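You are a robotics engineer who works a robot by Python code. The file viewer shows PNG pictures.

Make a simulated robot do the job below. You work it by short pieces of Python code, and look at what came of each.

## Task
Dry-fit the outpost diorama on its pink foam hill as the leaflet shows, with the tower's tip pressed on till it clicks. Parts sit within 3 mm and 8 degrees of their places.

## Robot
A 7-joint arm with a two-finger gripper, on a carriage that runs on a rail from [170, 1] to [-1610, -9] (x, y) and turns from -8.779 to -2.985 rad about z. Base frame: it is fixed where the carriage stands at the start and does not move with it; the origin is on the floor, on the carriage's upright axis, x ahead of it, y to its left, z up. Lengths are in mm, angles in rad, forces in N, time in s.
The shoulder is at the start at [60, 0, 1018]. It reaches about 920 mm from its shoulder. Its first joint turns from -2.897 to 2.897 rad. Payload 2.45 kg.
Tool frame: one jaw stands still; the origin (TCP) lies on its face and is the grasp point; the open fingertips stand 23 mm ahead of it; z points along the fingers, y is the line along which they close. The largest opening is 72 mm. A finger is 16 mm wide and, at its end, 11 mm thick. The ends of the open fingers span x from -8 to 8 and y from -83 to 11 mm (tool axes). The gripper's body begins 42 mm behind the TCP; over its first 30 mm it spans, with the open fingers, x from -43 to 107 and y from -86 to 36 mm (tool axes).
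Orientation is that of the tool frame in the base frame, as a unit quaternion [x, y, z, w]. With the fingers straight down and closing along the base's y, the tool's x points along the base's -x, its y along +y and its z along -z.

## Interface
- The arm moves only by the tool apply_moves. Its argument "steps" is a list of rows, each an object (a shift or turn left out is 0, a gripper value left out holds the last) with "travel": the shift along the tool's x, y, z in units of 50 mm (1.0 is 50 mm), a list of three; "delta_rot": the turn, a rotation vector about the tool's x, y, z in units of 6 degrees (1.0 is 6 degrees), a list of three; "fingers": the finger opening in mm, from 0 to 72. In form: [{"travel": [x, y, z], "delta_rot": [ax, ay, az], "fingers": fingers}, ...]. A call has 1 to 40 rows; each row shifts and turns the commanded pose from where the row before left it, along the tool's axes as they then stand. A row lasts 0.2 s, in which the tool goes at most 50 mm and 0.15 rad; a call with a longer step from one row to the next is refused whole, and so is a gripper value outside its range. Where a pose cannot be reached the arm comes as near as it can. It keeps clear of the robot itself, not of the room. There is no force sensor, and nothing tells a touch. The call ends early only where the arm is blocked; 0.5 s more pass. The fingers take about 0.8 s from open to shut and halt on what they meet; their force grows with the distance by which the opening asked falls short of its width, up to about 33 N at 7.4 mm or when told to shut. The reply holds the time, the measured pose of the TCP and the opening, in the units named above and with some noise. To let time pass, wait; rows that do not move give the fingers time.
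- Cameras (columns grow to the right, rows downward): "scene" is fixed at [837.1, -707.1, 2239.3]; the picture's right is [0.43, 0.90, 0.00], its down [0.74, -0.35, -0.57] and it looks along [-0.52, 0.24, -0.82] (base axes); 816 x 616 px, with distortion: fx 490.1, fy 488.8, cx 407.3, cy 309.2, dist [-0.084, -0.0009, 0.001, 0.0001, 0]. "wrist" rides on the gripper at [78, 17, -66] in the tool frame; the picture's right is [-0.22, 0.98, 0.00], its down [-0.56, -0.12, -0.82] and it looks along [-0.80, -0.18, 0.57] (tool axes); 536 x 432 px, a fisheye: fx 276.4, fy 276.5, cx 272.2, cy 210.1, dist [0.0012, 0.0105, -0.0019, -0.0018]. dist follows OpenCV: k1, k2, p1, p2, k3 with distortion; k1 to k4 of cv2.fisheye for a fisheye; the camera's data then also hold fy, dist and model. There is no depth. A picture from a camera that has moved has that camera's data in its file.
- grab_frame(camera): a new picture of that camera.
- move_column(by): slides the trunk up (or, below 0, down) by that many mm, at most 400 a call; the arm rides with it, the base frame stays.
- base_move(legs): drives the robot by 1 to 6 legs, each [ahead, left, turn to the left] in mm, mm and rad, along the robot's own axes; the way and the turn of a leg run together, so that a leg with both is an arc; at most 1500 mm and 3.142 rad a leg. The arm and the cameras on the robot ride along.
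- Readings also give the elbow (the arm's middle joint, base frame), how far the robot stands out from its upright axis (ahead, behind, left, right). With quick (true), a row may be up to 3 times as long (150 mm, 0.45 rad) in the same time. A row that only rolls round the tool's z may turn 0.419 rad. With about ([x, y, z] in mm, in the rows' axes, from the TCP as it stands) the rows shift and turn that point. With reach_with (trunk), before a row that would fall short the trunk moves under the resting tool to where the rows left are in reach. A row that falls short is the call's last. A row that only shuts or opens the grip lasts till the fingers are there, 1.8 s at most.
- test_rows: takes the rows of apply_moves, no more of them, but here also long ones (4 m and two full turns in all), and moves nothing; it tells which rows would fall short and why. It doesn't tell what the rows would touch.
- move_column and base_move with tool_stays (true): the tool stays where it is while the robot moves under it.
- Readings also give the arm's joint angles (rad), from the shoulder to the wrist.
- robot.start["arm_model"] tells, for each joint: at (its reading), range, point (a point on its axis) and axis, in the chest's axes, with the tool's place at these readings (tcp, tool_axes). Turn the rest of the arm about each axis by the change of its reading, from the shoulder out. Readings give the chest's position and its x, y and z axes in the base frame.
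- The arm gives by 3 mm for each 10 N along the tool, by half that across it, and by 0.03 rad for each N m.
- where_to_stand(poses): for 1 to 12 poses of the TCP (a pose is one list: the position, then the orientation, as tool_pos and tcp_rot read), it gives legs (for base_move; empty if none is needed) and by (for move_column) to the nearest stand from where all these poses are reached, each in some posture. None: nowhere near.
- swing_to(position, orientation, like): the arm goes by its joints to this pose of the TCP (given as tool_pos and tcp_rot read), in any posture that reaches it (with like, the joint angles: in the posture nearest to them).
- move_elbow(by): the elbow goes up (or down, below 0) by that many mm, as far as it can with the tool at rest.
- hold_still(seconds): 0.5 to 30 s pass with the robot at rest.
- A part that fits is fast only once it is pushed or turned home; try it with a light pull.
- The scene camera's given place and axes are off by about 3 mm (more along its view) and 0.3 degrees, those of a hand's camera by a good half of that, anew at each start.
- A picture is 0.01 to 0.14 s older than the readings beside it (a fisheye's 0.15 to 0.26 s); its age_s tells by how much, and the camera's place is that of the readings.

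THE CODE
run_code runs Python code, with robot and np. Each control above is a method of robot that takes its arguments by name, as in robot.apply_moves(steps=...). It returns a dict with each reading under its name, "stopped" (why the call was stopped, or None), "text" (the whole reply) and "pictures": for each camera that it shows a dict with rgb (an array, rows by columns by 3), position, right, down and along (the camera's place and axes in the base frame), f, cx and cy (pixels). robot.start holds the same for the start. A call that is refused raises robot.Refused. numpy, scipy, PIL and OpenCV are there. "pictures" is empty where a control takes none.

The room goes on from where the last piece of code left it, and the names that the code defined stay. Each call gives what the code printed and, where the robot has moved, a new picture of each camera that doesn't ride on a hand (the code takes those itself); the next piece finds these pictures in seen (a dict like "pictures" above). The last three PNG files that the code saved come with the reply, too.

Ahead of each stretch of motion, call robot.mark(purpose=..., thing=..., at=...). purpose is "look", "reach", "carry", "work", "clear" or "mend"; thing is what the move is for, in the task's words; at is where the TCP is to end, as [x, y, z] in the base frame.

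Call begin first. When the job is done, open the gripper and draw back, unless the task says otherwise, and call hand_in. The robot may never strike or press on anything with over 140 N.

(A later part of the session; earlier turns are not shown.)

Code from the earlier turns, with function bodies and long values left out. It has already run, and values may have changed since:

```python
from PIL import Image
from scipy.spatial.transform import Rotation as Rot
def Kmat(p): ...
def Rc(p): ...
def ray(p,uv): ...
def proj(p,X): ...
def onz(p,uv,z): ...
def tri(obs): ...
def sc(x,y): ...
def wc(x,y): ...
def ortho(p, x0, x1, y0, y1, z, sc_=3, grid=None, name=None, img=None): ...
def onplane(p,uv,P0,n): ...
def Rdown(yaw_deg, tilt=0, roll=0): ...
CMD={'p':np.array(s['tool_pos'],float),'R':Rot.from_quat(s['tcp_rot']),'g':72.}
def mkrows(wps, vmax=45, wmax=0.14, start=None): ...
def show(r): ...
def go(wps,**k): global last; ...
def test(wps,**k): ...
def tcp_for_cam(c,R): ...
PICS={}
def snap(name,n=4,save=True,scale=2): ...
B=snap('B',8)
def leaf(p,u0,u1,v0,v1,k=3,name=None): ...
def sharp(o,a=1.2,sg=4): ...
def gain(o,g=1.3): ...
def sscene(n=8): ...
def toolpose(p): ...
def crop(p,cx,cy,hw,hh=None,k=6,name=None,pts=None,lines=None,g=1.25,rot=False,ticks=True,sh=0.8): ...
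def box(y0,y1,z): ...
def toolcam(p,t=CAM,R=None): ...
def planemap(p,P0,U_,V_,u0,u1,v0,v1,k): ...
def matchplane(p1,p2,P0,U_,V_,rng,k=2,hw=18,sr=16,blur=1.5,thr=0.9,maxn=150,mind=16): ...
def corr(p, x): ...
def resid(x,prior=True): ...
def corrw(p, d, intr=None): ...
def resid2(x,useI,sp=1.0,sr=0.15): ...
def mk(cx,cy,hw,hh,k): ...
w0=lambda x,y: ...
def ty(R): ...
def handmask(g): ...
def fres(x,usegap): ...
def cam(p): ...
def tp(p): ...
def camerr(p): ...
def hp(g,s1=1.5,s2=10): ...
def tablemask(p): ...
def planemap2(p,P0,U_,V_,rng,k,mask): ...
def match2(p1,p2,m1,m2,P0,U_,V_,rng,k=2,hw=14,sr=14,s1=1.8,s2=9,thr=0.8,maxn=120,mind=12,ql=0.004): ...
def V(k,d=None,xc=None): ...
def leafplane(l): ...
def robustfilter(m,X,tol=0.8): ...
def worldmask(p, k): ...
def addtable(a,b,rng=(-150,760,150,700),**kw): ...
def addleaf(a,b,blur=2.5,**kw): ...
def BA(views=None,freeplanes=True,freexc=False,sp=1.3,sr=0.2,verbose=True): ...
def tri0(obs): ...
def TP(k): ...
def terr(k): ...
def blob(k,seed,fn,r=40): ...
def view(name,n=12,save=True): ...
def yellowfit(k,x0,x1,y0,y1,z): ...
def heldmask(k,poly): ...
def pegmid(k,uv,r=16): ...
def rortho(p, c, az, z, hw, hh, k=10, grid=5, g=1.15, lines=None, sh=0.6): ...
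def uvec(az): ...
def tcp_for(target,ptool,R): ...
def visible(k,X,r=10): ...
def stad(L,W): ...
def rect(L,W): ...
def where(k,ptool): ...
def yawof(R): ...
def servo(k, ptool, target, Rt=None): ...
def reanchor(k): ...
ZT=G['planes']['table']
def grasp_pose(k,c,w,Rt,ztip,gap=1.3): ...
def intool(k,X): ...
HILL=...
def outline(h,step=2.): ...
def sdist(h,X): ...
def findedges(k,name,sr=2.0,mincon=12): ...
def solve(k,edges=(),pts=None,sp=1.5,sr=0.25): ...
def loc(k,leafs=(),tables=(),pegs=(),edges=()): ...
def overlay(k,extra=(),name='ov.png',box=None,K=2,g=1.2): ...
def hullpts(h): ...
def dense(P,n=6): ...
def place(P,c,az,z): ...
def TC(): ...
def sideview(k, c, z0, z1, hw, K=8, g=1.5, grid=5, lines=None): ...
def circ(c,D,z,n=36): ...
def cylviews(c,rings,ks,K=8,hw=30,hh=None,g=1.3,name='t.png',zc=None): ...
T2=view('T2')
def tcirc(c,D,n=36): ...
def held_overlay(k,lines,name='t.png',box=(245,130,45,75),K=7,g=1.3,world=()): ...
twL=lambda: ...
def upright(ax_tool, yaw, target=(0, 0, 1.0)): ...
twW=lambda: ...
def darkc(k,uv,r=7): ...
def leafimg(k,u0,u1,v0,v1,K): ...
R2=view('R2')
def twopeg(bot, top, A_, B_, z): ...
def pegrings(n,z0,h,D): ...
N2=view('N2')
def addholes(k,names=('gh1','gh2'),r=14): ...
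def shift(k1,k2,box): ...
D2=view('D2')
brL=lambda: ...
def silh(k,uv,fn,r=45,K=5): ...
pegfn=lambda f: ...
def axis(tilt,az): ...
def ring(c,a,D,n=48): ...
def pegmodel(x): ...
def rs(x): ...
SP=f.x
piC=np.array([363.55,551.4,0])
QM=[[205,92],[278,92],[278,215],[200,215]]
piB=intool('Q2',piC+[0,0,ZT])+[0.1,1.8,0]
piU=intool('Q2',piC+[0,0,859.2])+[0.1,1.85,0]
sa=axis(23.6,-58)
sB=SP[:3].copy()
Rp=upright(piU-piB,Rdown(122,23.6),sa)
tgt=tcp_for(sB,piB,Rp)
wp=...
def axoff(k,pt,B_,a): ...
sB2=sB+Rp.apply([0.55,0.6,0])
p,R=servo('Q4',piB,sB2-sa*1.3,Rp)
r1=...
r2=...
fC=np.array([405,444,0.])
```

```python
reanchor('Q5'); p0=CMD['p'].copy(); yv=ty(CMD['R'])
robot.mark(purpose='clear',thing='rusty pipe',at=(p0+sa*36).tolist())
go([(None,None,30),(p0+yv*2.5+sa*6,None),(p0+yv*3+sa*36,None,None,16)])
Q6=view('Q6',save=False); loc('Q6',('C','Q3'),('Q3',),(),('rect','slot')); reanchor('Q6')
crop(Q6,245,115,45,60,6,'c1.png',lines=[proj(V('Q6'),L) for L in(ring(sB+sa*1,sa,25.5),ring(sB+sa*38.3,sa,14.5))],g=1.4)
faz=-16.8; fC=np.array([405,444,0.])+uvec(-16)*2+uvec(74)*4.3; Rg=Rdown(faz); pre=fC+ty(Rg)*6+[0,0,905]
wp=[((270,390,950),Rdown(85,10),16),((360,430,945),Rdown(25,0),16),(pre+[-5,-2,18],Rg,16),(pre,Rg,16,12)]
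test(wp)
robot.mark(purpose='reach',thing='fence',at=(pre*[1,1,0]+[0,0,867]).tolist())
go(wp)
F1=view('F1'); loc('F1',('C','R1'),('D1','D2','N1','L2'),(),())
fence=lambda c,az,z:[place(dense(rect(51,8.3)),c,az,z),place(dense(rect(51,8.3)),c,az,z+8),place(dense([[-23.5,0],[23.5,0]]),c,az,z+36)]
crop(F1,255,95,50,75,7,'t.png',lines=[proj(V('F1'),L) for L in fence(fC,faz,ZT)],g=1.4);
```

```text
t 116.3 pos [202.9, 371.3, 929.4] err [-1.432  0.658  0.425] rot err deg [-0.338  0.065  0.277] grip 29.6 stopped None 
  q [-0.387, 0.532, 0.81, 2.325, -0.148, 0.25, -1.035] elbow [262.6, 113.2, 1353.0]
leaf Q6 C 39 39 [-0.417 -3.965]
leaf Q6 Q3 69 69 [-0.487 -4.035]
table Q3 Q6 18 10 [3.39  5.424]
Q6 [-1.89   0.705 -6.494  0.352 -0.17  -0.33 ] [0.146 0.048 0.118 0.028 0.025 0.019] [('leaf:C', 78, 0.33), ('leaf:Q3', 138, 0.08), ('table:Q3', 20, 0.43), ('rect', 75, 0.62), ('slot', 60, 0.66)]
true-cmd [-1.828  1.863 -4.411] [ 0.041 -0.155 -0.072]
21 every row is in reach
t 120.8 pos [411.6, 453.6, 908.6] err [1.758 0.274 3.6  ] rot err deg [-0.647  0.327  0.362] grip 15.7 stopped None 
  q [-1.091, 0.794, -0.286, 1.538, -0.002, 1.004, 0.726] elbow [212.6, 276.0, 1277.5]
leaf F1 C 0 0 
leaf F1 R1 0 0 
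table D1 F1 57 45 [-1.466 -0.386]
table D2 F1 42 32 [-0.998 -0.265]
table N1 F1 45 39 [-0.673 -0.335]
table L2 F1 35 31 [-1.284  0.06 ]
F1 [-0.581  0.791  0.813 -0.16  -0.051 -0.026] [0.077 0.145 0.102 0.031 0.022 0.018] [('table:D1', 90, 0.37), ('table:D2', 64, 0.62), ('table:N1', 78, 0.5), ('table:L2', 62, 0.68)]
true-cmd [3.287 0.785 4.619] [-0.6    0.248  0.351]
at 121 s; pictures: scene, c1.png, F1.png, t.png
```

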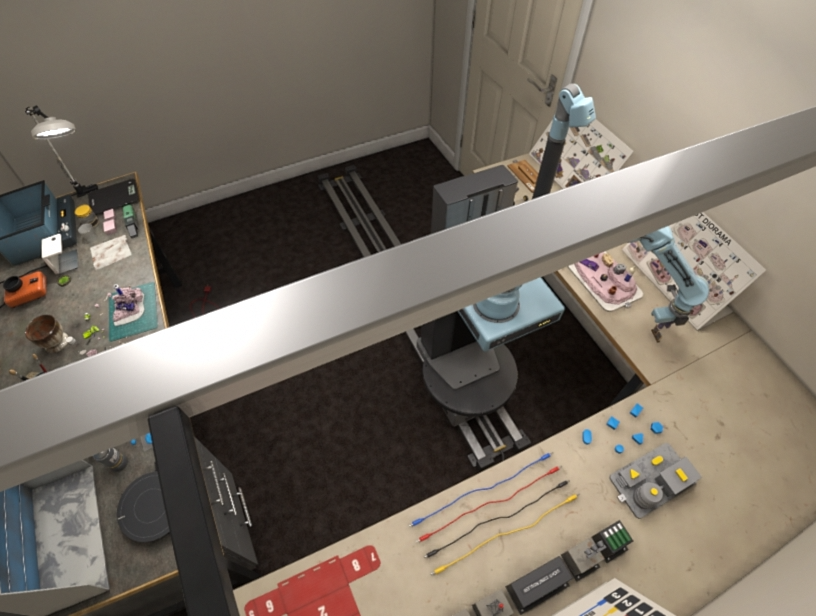

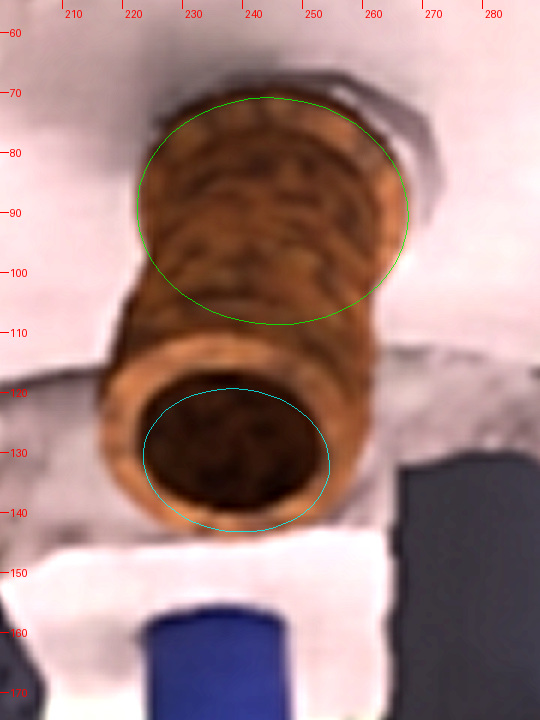

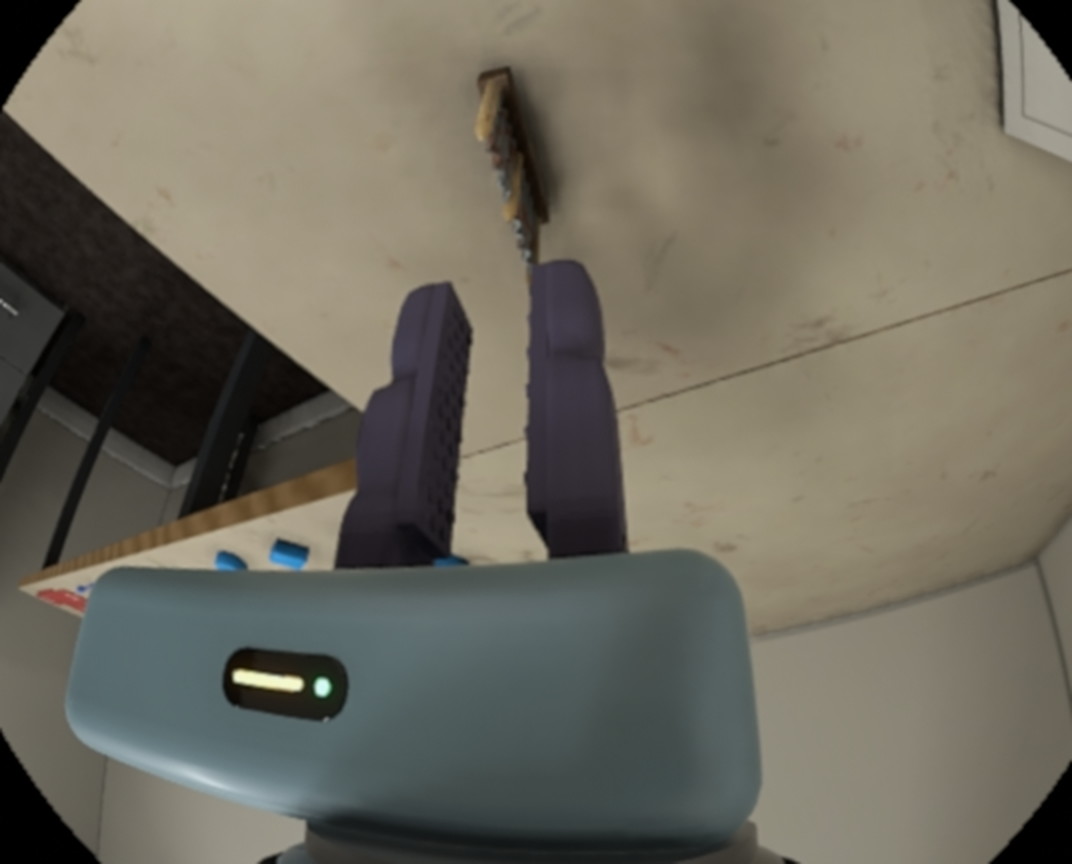

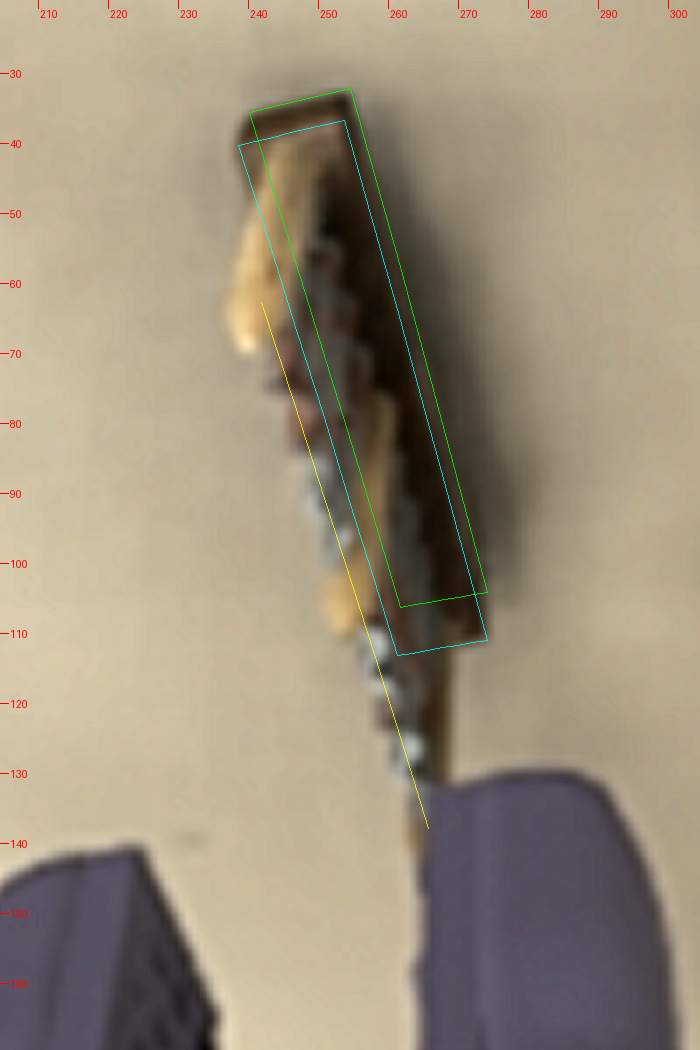

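```python
import inspect
p,R=grasp_pose('F1',fC,4,Rdown(faz),ZT+22,1.5)
print(p,yawof(R), TP('F1')[0])
crop(PICS['F1'],180,60,220,200,4,'t.png',lines=[proj(V('F1'),L) for L in fence(fC,faz,ZT)],g=1.2)
crop(PICS['F1'],0,0,536,432,2,'u.png',g=1.2)
```

```text
[406.078 450.961 862.623] -17.15145238642222 [413.129 454.111 909.619]
at 121 s; pictures: t.png
```

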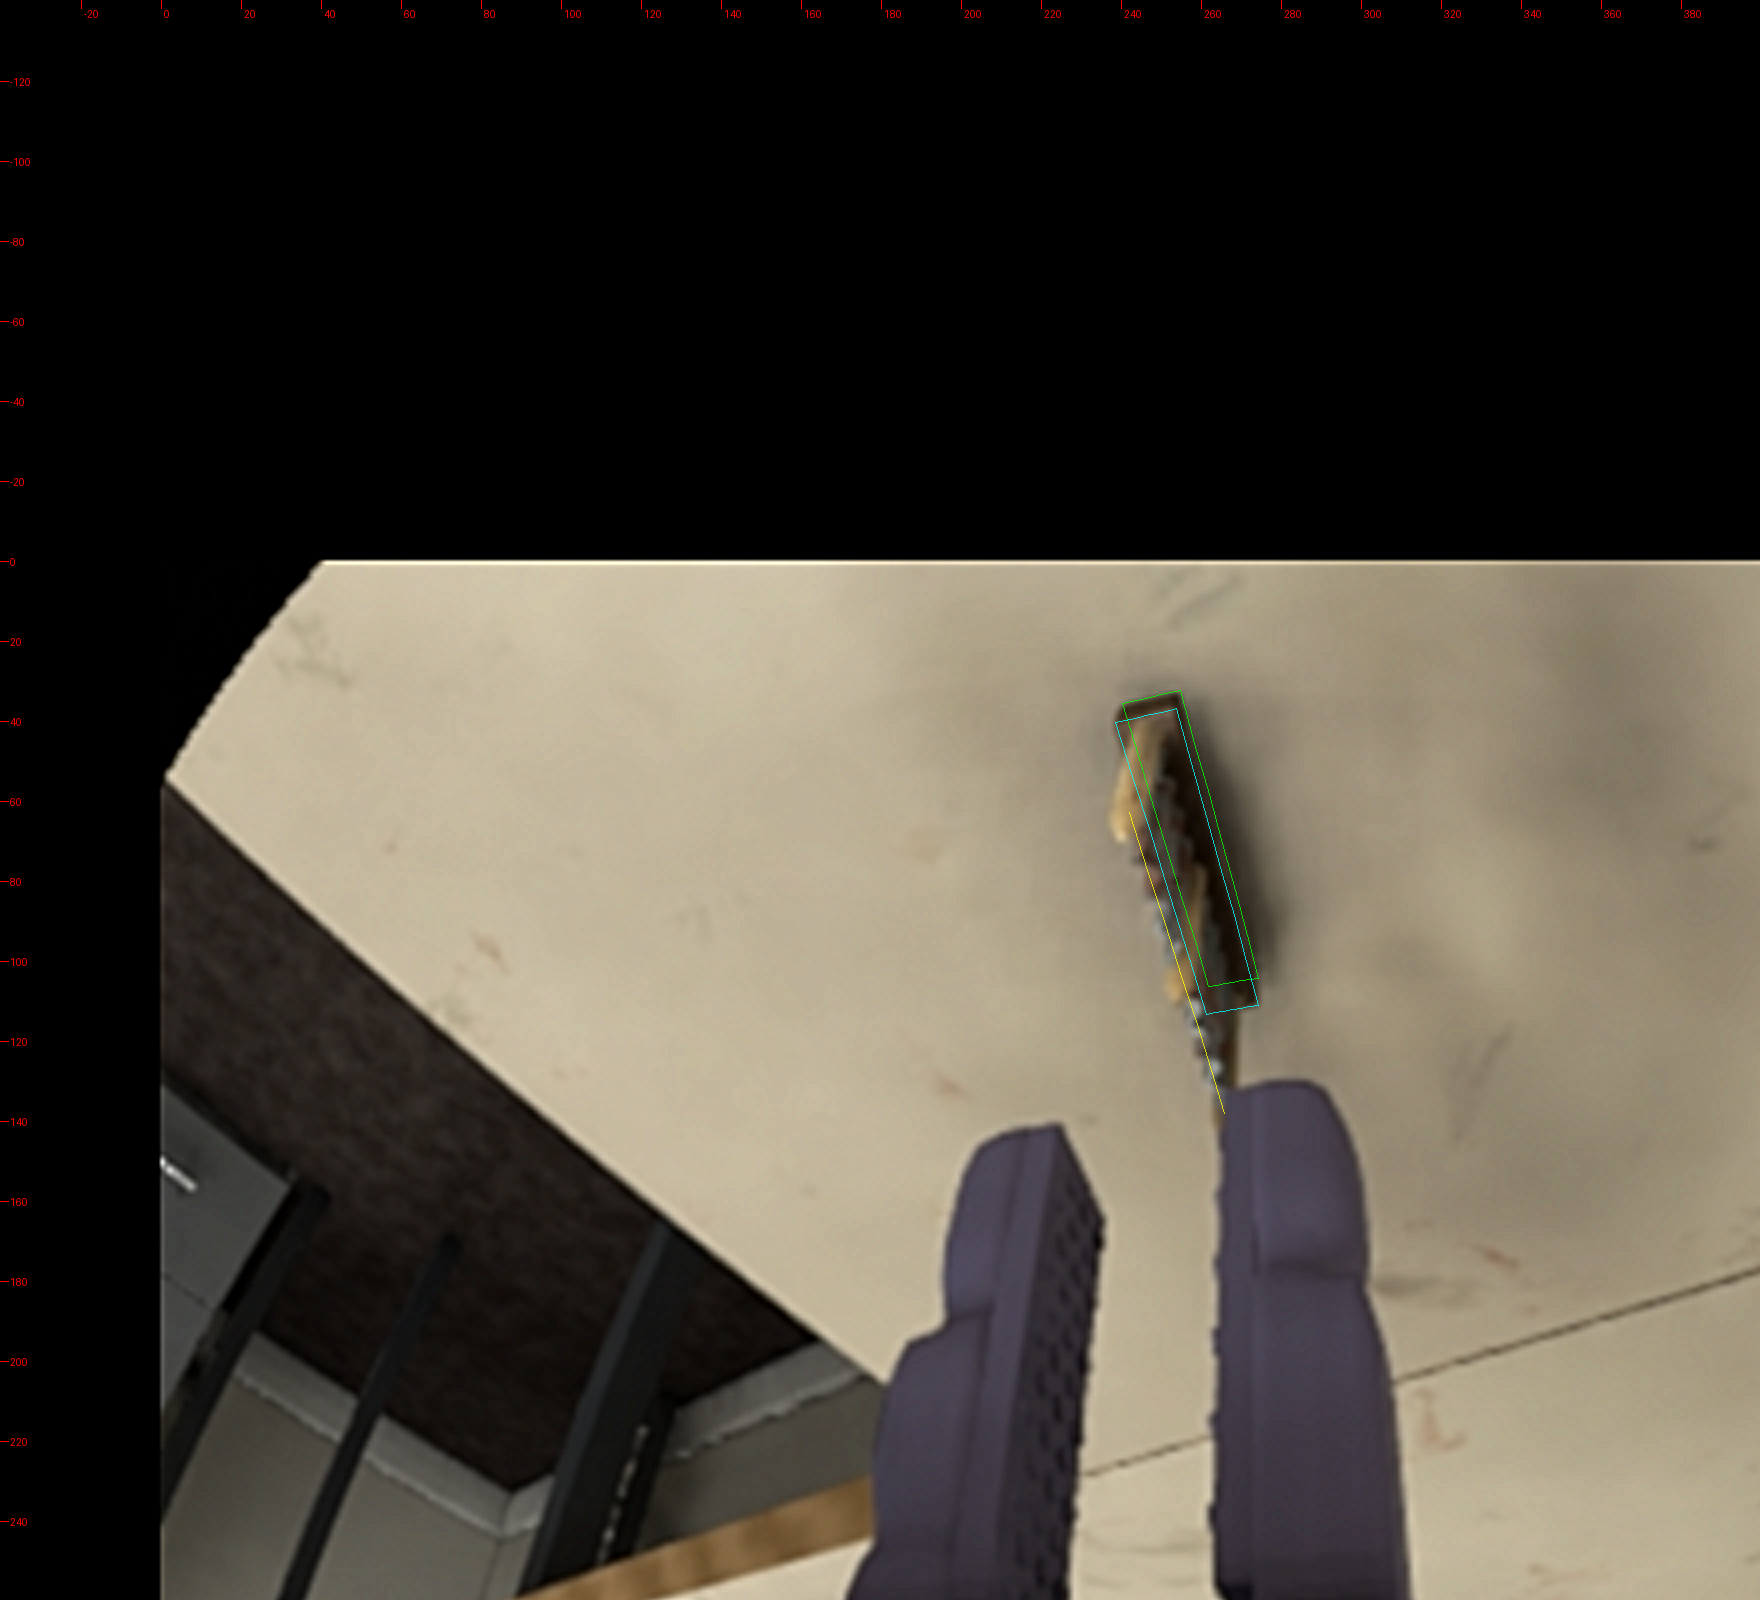

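```python
p,R=grasp_pose('F1',fC,4,Rdown(faz),ZT+22,1.6)
robot.mark(purpose='reach',thing='fence',at=[float(x) for x in p])
go([(p+[0,0,28],R,16,20),(p,R,16,14)])
view('F2',save=False)
loc('F2',tables=('F1','D1','D2'))
print(intool('F2',[fC[0],fC[1],ZT]), yawof(TP('F2')[1]), TP('F2')[1].apply([0,0,1]))
crop(PICS['F2'],250,130,60,100,6,'t.png',lines=[proj(V('F2'),L) for L in fence(fC,faz,ZT)],g=1.4)
```

```text
t 121.9 pos [410.3, 449.4, 865.6] err [ 4.193 -1.657  2.977] rot err deg [-0.6    0.248  0.356] grip 15.7 stopped None 
  q [-1.079, 0.846, -0.265, 1.585, 0.061, 0.874, 0.749] elbow [225.2, 284.6, 1256.9]
table F1 F2 68 62 [-0.742 -1.982]
table D1 F2 62 47 [-0.83  -2.035]
table D2 F2 51 42 [-0.931 -1.959]
F2 [ 0.574  2.364  0.332 -0.151  0.026 -0.006] [0.073 0.139 0.087 0.041 0.024 0.021] [('table:F1', 124, 0.35), ('table:D1', 94, 0.5), ('table:D2', 84, 0.57)]
true-cmd [ 4.984 -0.155  3.667] [-0.795  0.313  0.252]
[ 1.886 -3.881 45.362] -16.899275768006014 [-0.001 -0.003 -1.   ]
at 122 s; pictures: scene, t.png
```

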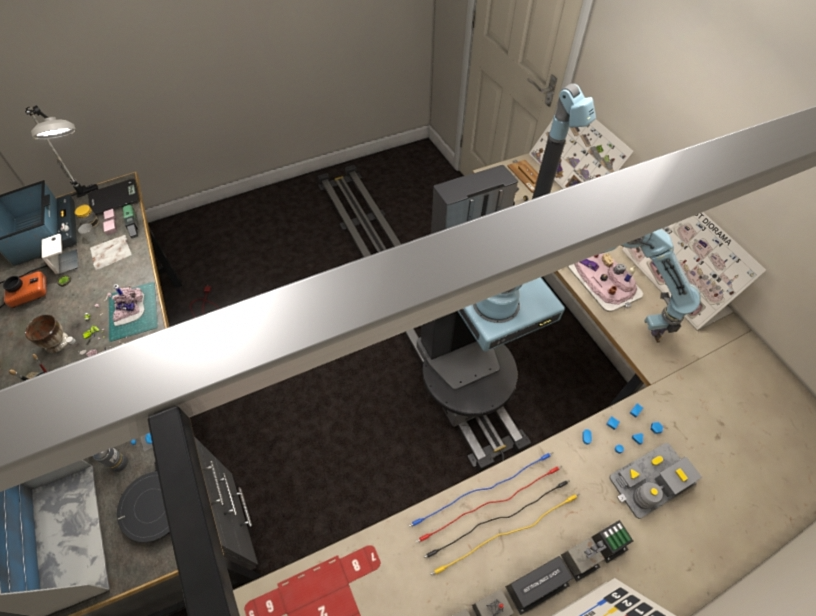

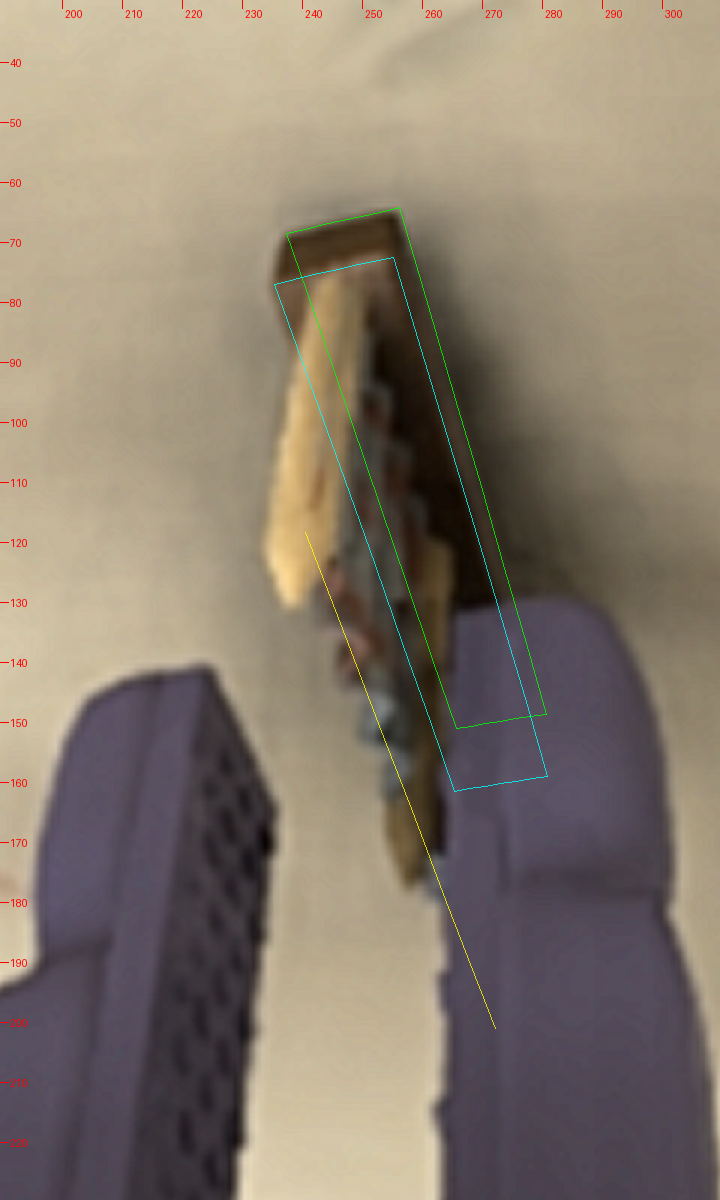

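```python
go([(None,None,7)])
go([(None,None,0)])
view('F3',save=False)
loc('F3',tables=('F2','F1','D1'))
print(intool('F3',[fC[0],fC[1],ZT]), yawof(TP('F3')[1]), TP('F3')[1].apply([0,0,1]))
crop(PICS['F3'],250,130,60,100,6,'t.png',lines=[proj(V('F3'),L) for L in fence(fC,faz,ZT)],g=1.4)
```

```text
t 122.4 pos [410.6, 449.9, 865.7] err [ 4.493 -1.157  3.077] rot err deg [-0.6    0.248  0.356] grip 8.0 stopped None 
  q [-1.079, 0.846, -0.267, 1.583, 0.061, 0.876, 0.749] elbow [225.2, 284.6, 1256.9]
t 123.2 pos [410.6, 449.9, 865.6] err [ 4.493 -1.157  2.977] rot err deg [-0.6    0.248  0.356] grip 3.7 stopped None 
  q [-1.079, 0.846, -0.265, 1.583, 0.061, 0.876, 0.749] elbow [225.2, 284.6, 1256.9]
table F2 F3 90 86 [-2.167 -1.502]
table F1 F3 64 58 [-2.373 -1.467]
table D1 F3 55 41 [-3.252 -1.94 ]
F3 [ 0.768  1.548  1.413 -0.063  0.051  0.078] [0.053 0.101 0.075 0.035 0.022 0.015] [('table:F2', 172, 0.28), ('table:F1', 116, 0.4), ('table:D1', 82, 0.5)]
true-cmd [ 4.921 -0.212  3.655] [-0.735  0.273  0.247]
[ 1.858 -3.864 45.345] -16.904172237536255 [-0.    -0.002 -1.   ]
at 123 s; pictures: scene, t.png
```

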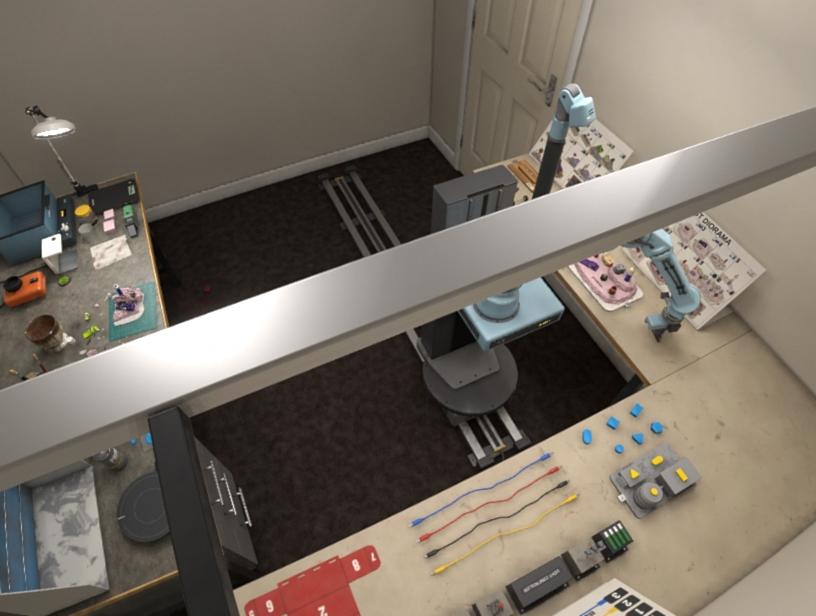

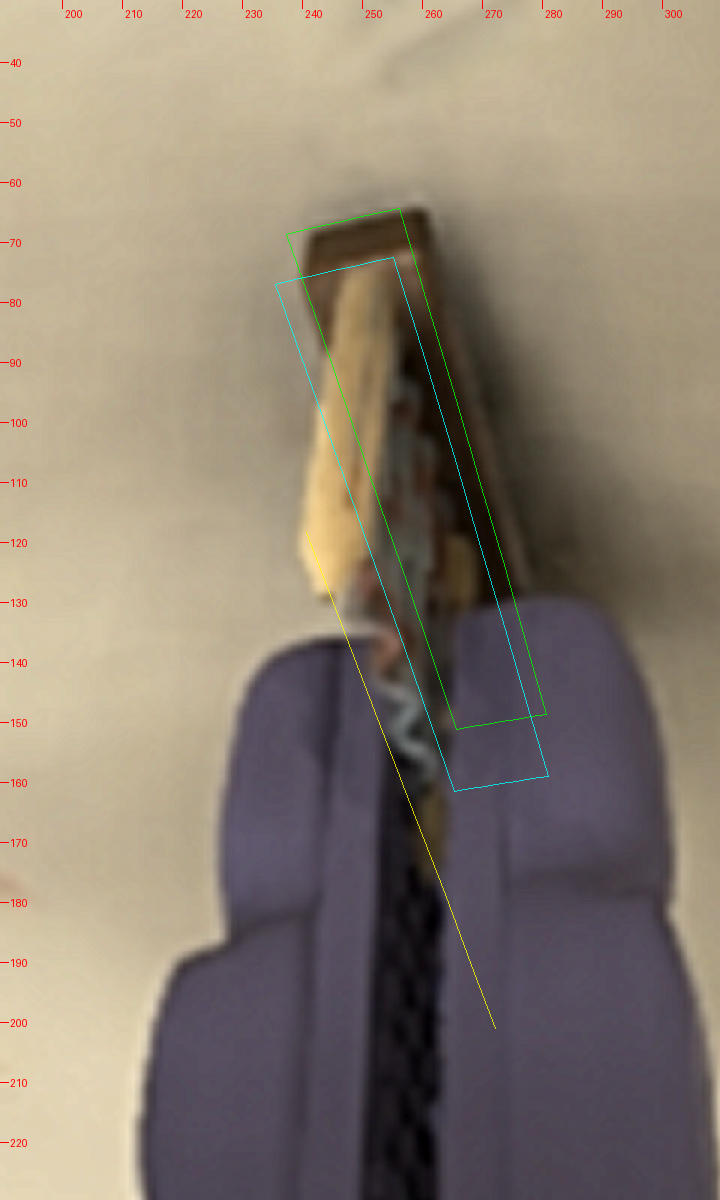

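```python
fT=np.array([1.86,-2.1,45.35])
sl=HILL['slot']; SC=np.array([sl['c'][0],sl['c'][1],849.5])
reanchor('F3')
p0=CMD['p'].copy(); R0=CMD['R']
Rs=Rdown(0.04)
ph=tcp_for(SC+[0,0,18],fT,Rs)
wps=[(p0+[0,0,15],R0,0,15),(p0+[-8,-3,55],Rdown(-15),0,40),(np.array([350,432,962.]),Rdown(-11),0,45),(np.array([185,393,965.]),Rs,0,45),(np.array([ph[0]+8,ph[1],955.]),Rs,0,40),(ph+[0,0,20],Rs,0,25),(ph,Rs,0,14)]
print(ph); test(wps)
```

```text
[141.849 388.331 912.85 ]
13 every row is in reach
at 123 s; pictures: scene
```

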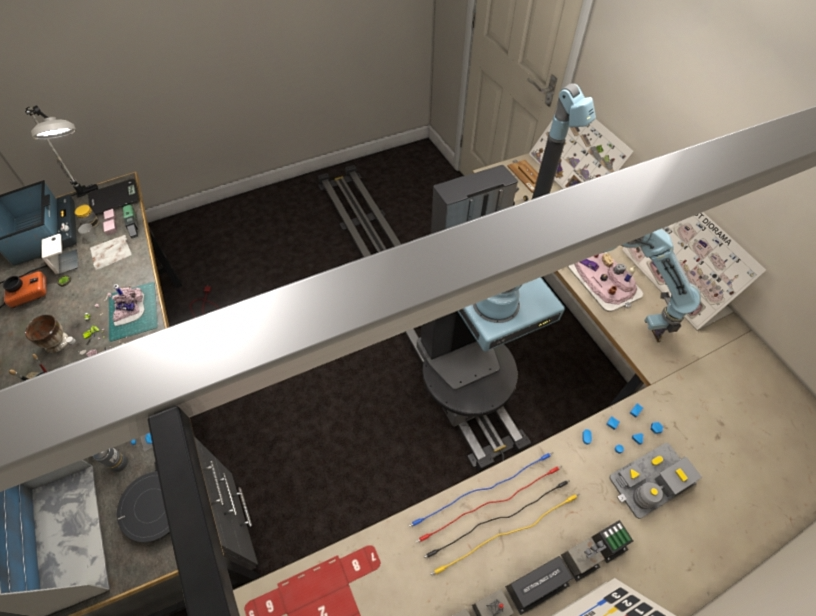

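```python
robot.mark(purpose='carry',thing='fence',at=[float(x) for x in tcp_for([SC[0],SC[1],845],fT,Rs)])
go(wps)
view('F4',save=False)
crop(PICS['F4'],268,216,268,216,2,'u.png',g=1.2)
```

```text
t 126.2 pos [137.4, 386.3, 911.2] err [-4.449 -2.031 -1.65 ] rot err deg [ 0.115 -0.229 -0.04 ] grip 3.7 stopped None 
  q [-1.546, 0.466, -0.209, 2.218, 0.059, 0.546, 1.042] elbow [71.7, 213.3, 1362.8]
at 126 s; pictures: scene, u.png
```

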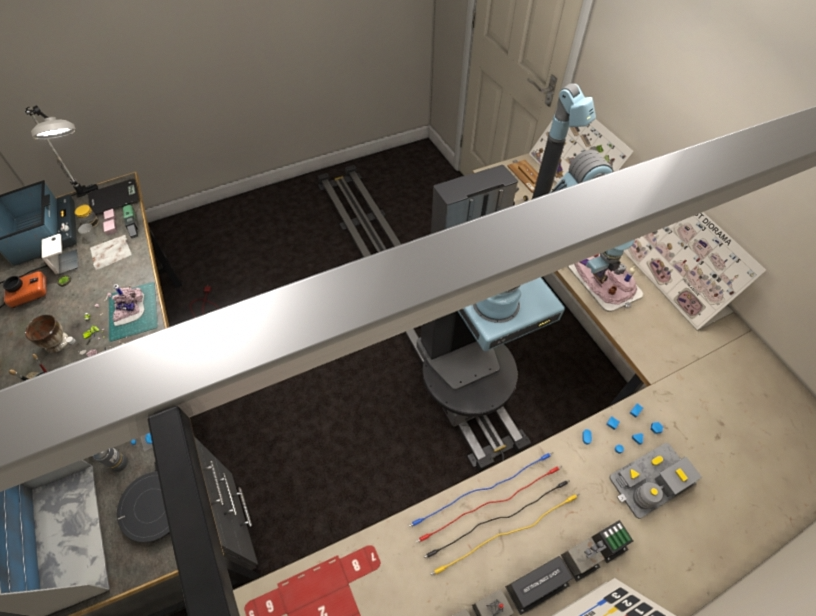

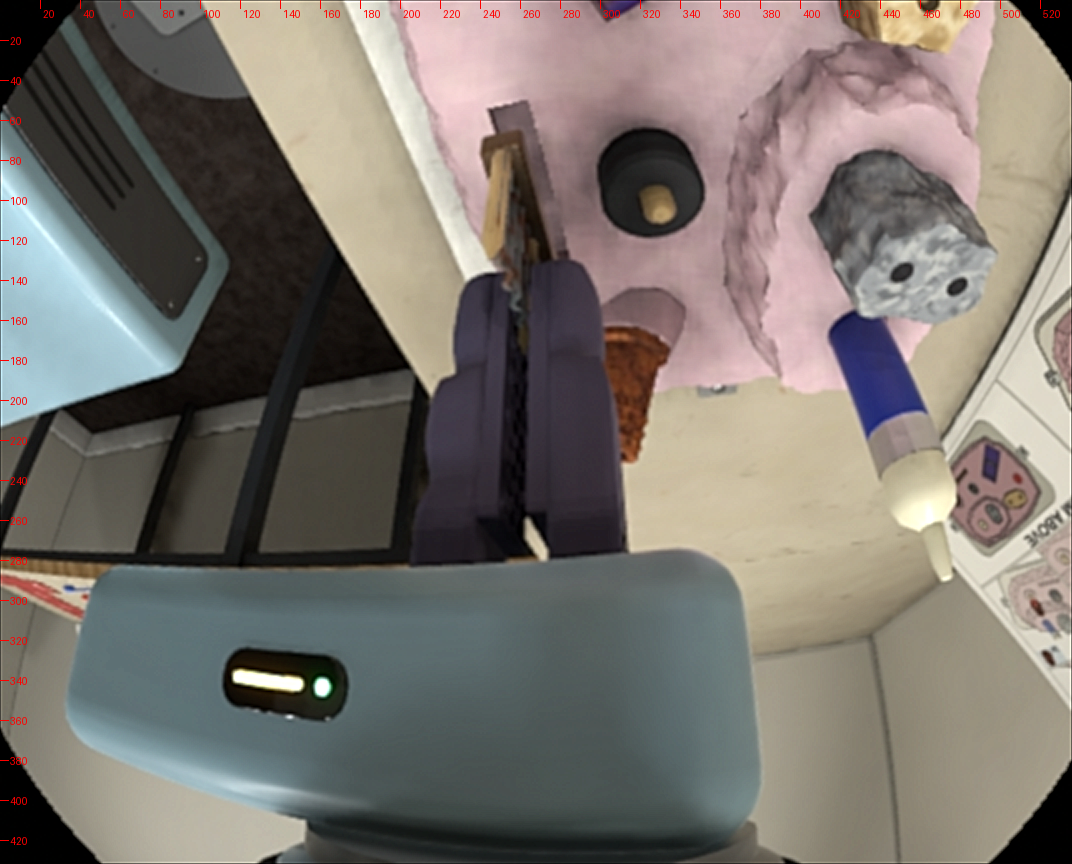

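```python
FPOLY=[(236,64),(262,60),(282,130),(262,185),(236,130)]
heldmask('F4',FPOLY)
loc('F4',leafs=('B','H2','H6','R3'),edges=('rect','slot'))
print(where('F4',fT)-SC, yawof(TP('F4')[1]), TP('F4')[1].apply([0,0,1]))
def fence_tool(c,yaw=0):
    Rz=Rot.from_euler('z',yaw,degrees=True)
    out=[]
    for L in fence([0,0],0,0):
        L=np.array(L)*[1,1,-1]; out.append(Rz.apply(L)+c)
    return out
held_overlay('F4',fence_tool(fT),box=(260,100,40,60),K=10,g=1.3,world=[hullpts(HILL['slot'])])
```

```text
leaf F4 B 0 0 
leaf F4 H2 6 6 [1.646 3.686]
leaf F4 H6 2 0 
leaf F4 R3 33 33 [1.703 3.625]
F4 [ 0.737  1.624  2.798  0.061 -0.056 -0.065] [0.24  0.379 0.553 0.118 0.069 0.042] [('leaf:H2', 12, 0.28), ('leaf:R3', 66, 0.17), ('rect', 3, 0.51), ('slot', 10, 0.23)]
true-cmd [-2.885  0.027  1.495] [ 0.245 -0.383 -0.075]
[-2.585  0.223 19.475] -0.036207572372304264 [ 0.007  0.004 -1.   ]
at 126 s; pictures: t.png
```

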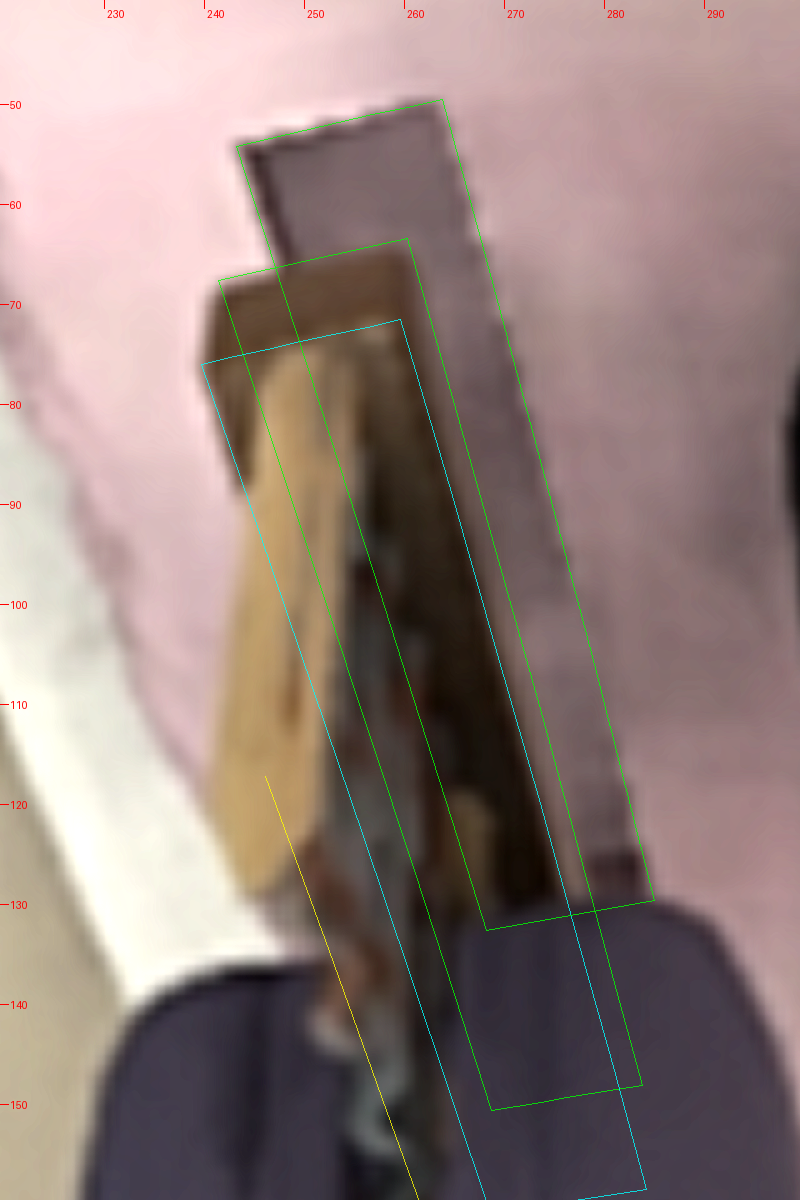

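```python
fT=np.array([1.75,-2.15,45.35])
p,R=servo('F4',fT,SC+[0,0,3.5],Rs)
go([(p+[0,0,6],R,0,12),(p,R,0,6)])
view('F5',save=False); heldmask('F5',FPOLY)
loc('F5',leafs=('F4','H2','R3'),edges=('rect','slot'))
print(where('F5',fT)-SC, yawof(TP('F5')[1]), TP('F5')[1].apply([0,0,1]))
held_overlay('F5',fence_tool(fT),box=(260,100,40,60),K=10,g=1.3,world=[hullpts(HILL['slot'])])
crop(PICS['F5'],260,100,40,60,10,'u.png',g=1.3)
```

```text
t 126.9 pos [140.8, 388.0, 894.1] err [-3.824 -0.355 -2.755] rot err deg [ 0.245  0.076 -0.116] grip 3.7 stopped None 
  q [-1.508, 0.506, -0.182, 2.22, 0.094, 0.504, 1.019] elbow [80.4, 227.5, 1352.7]
leaf F5 F4 25 25 [-0.265 -0.051]
leaf F5 H2 4 0 
leaf F5 R3 25 25 [-0.338 -0.071]
F5 [ 0.237  0.638  0.337 -0.057  0.058 -0.031] [0.232 0.319 0.607 0.118 0.07  0.039] [('leaf:F4', 50, 0.1), ('leaf:R3', 50, 0.18), ('rect', 7, 0.25)]
true-cmd [-3.243 -0.679 -1.308] [ 0.132  0.005 -0.141]
[-0.667 -0.793  0.714] -0.025246068003857005 [-0.007 -0.002 -1.   ]
at 127 s; pictures: scene, t.png, u.png
```

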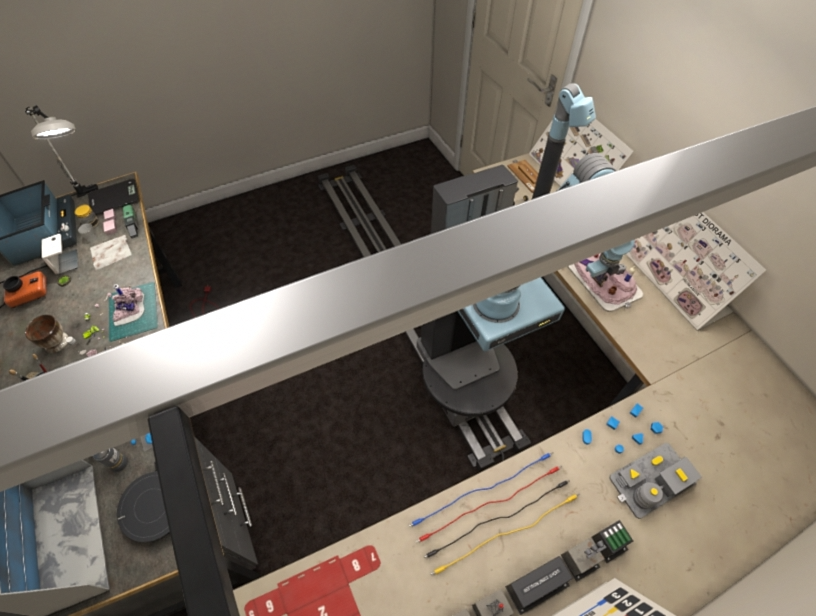

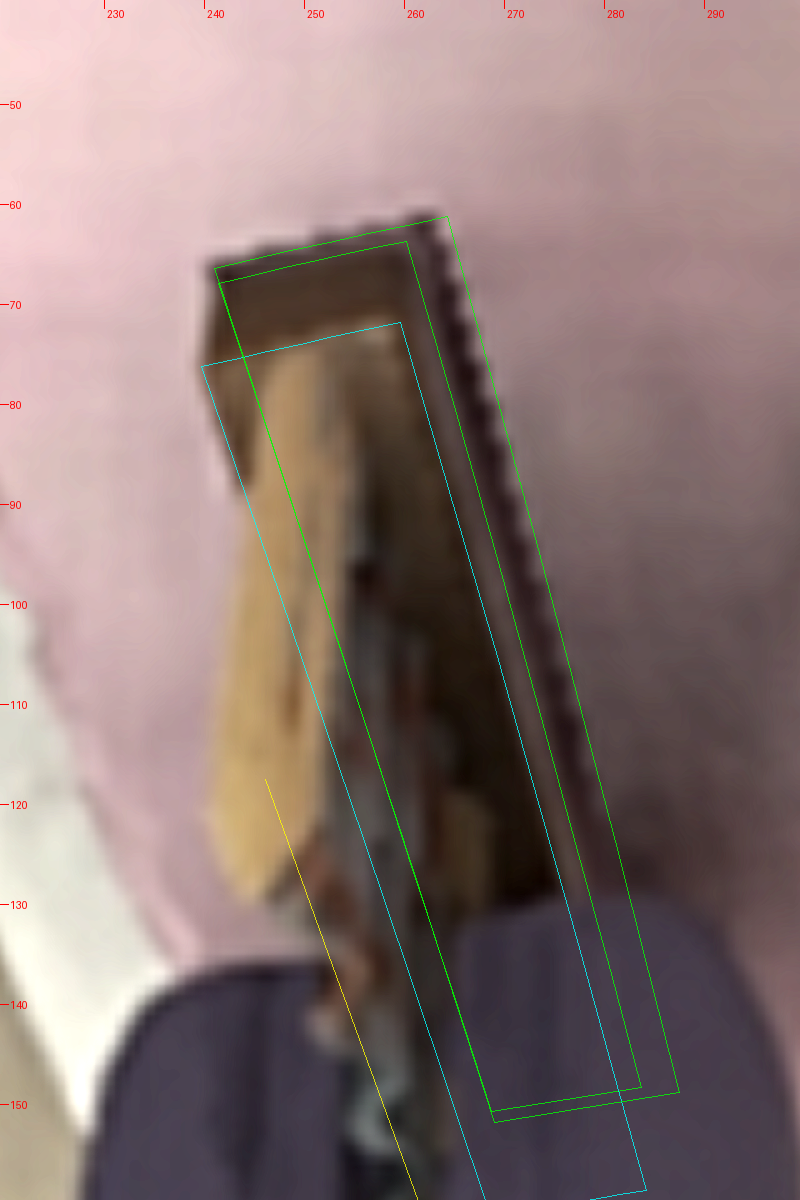

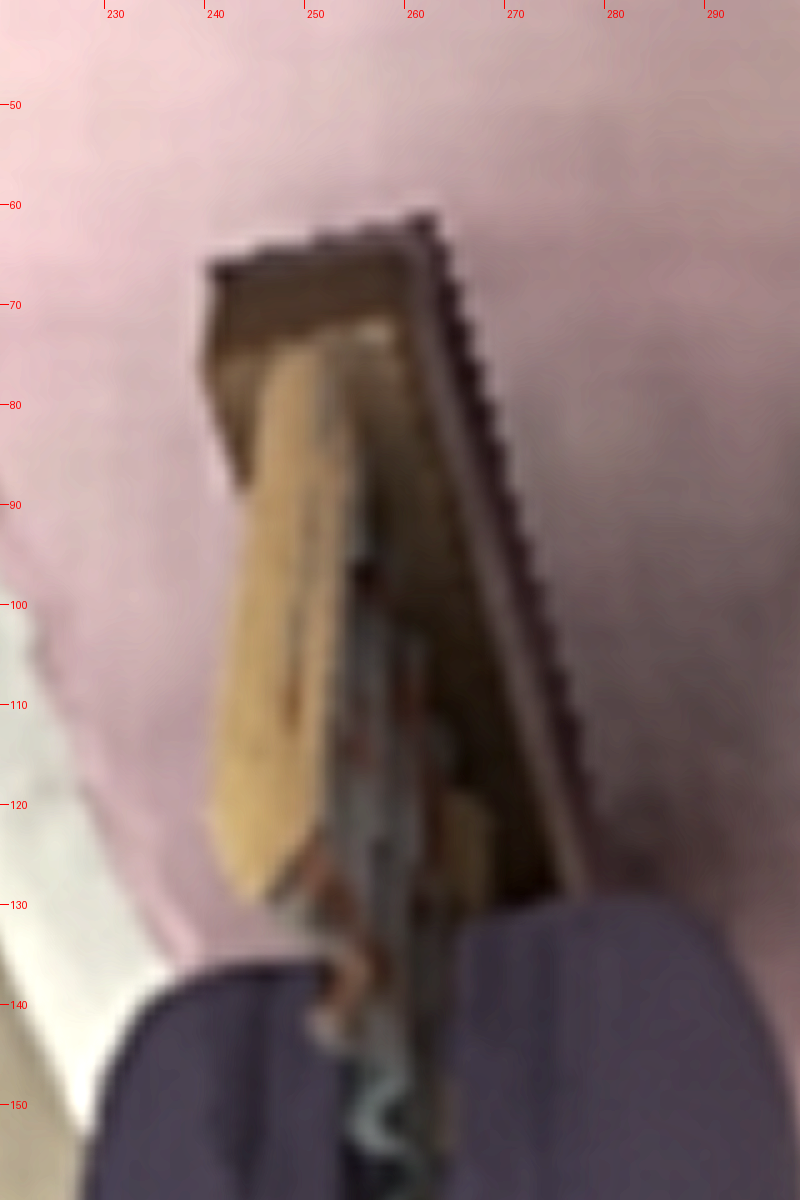

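```python
c0=CMD['p'].copy(); R=CMD['R']
d=np.array([0.6,0.6,0])
go([(c0+d+[0,0,-0.2],R,0,3),(c0+d+[0,0,-5.0],R,0,2.5)])
view('F6',save=False); heldmask('F6',FPOLY)
loc('F6',leafs=('F5','F4','R3'),edges=('rect',))
print(where('F6',fT)-SC, yawof(TP('F6')[1]), TP('F6')[1].apply([0,0,1]))
print(shift('F5','F6',(243,80,255,128)) if 0 else '')
held_overlay('F6',fence_tool(fT),box=(260,100,40,60),K=10,g=1.3,world=[hullpts(HILL['slot'])])
crop(PICS['F6'],260,100,40,60,10,'u.png',g=1.3)
```

```text
t 127.8 pos [141.6, 387.9, 891.3] err [-3.624 -1.055 -0.555] rot err deg [ 0.245  0.076 -0.116] grip 3.7 stopped None 
  q [-1.504, 0.515, -0.176, 2.218, 0.099, 0.496, 1.018] elbow [83.6, 235.4, 1354.1]
leaf F6 F5 33 27 [-2.577  0.695]
leaf F6 F4 25 24 [-2.362  0.679]
leaf F6 R3 24 23 [-2.412  0.638]
F6 [0.495 1.95  0.098 0.067 0.08  0.046] [0.206 0.255 0.503 0.092 0.06  0.033] [('leaf:F5', 54, 0.08), ('leaf:F4', 48, 0.15), ('leaf:R3', 46, 0.19), ('rect', 8, 0.33)]
true-cmd [-2.939 -0.188 -0.433] [ 0.21   0.051 -0.146]
[ 0.201  0.36  -3.413] -0.030303717604743596 [-0.008 -0.001 -1.   ]
at 128 s; pictures: scene, t.png, u.png
```

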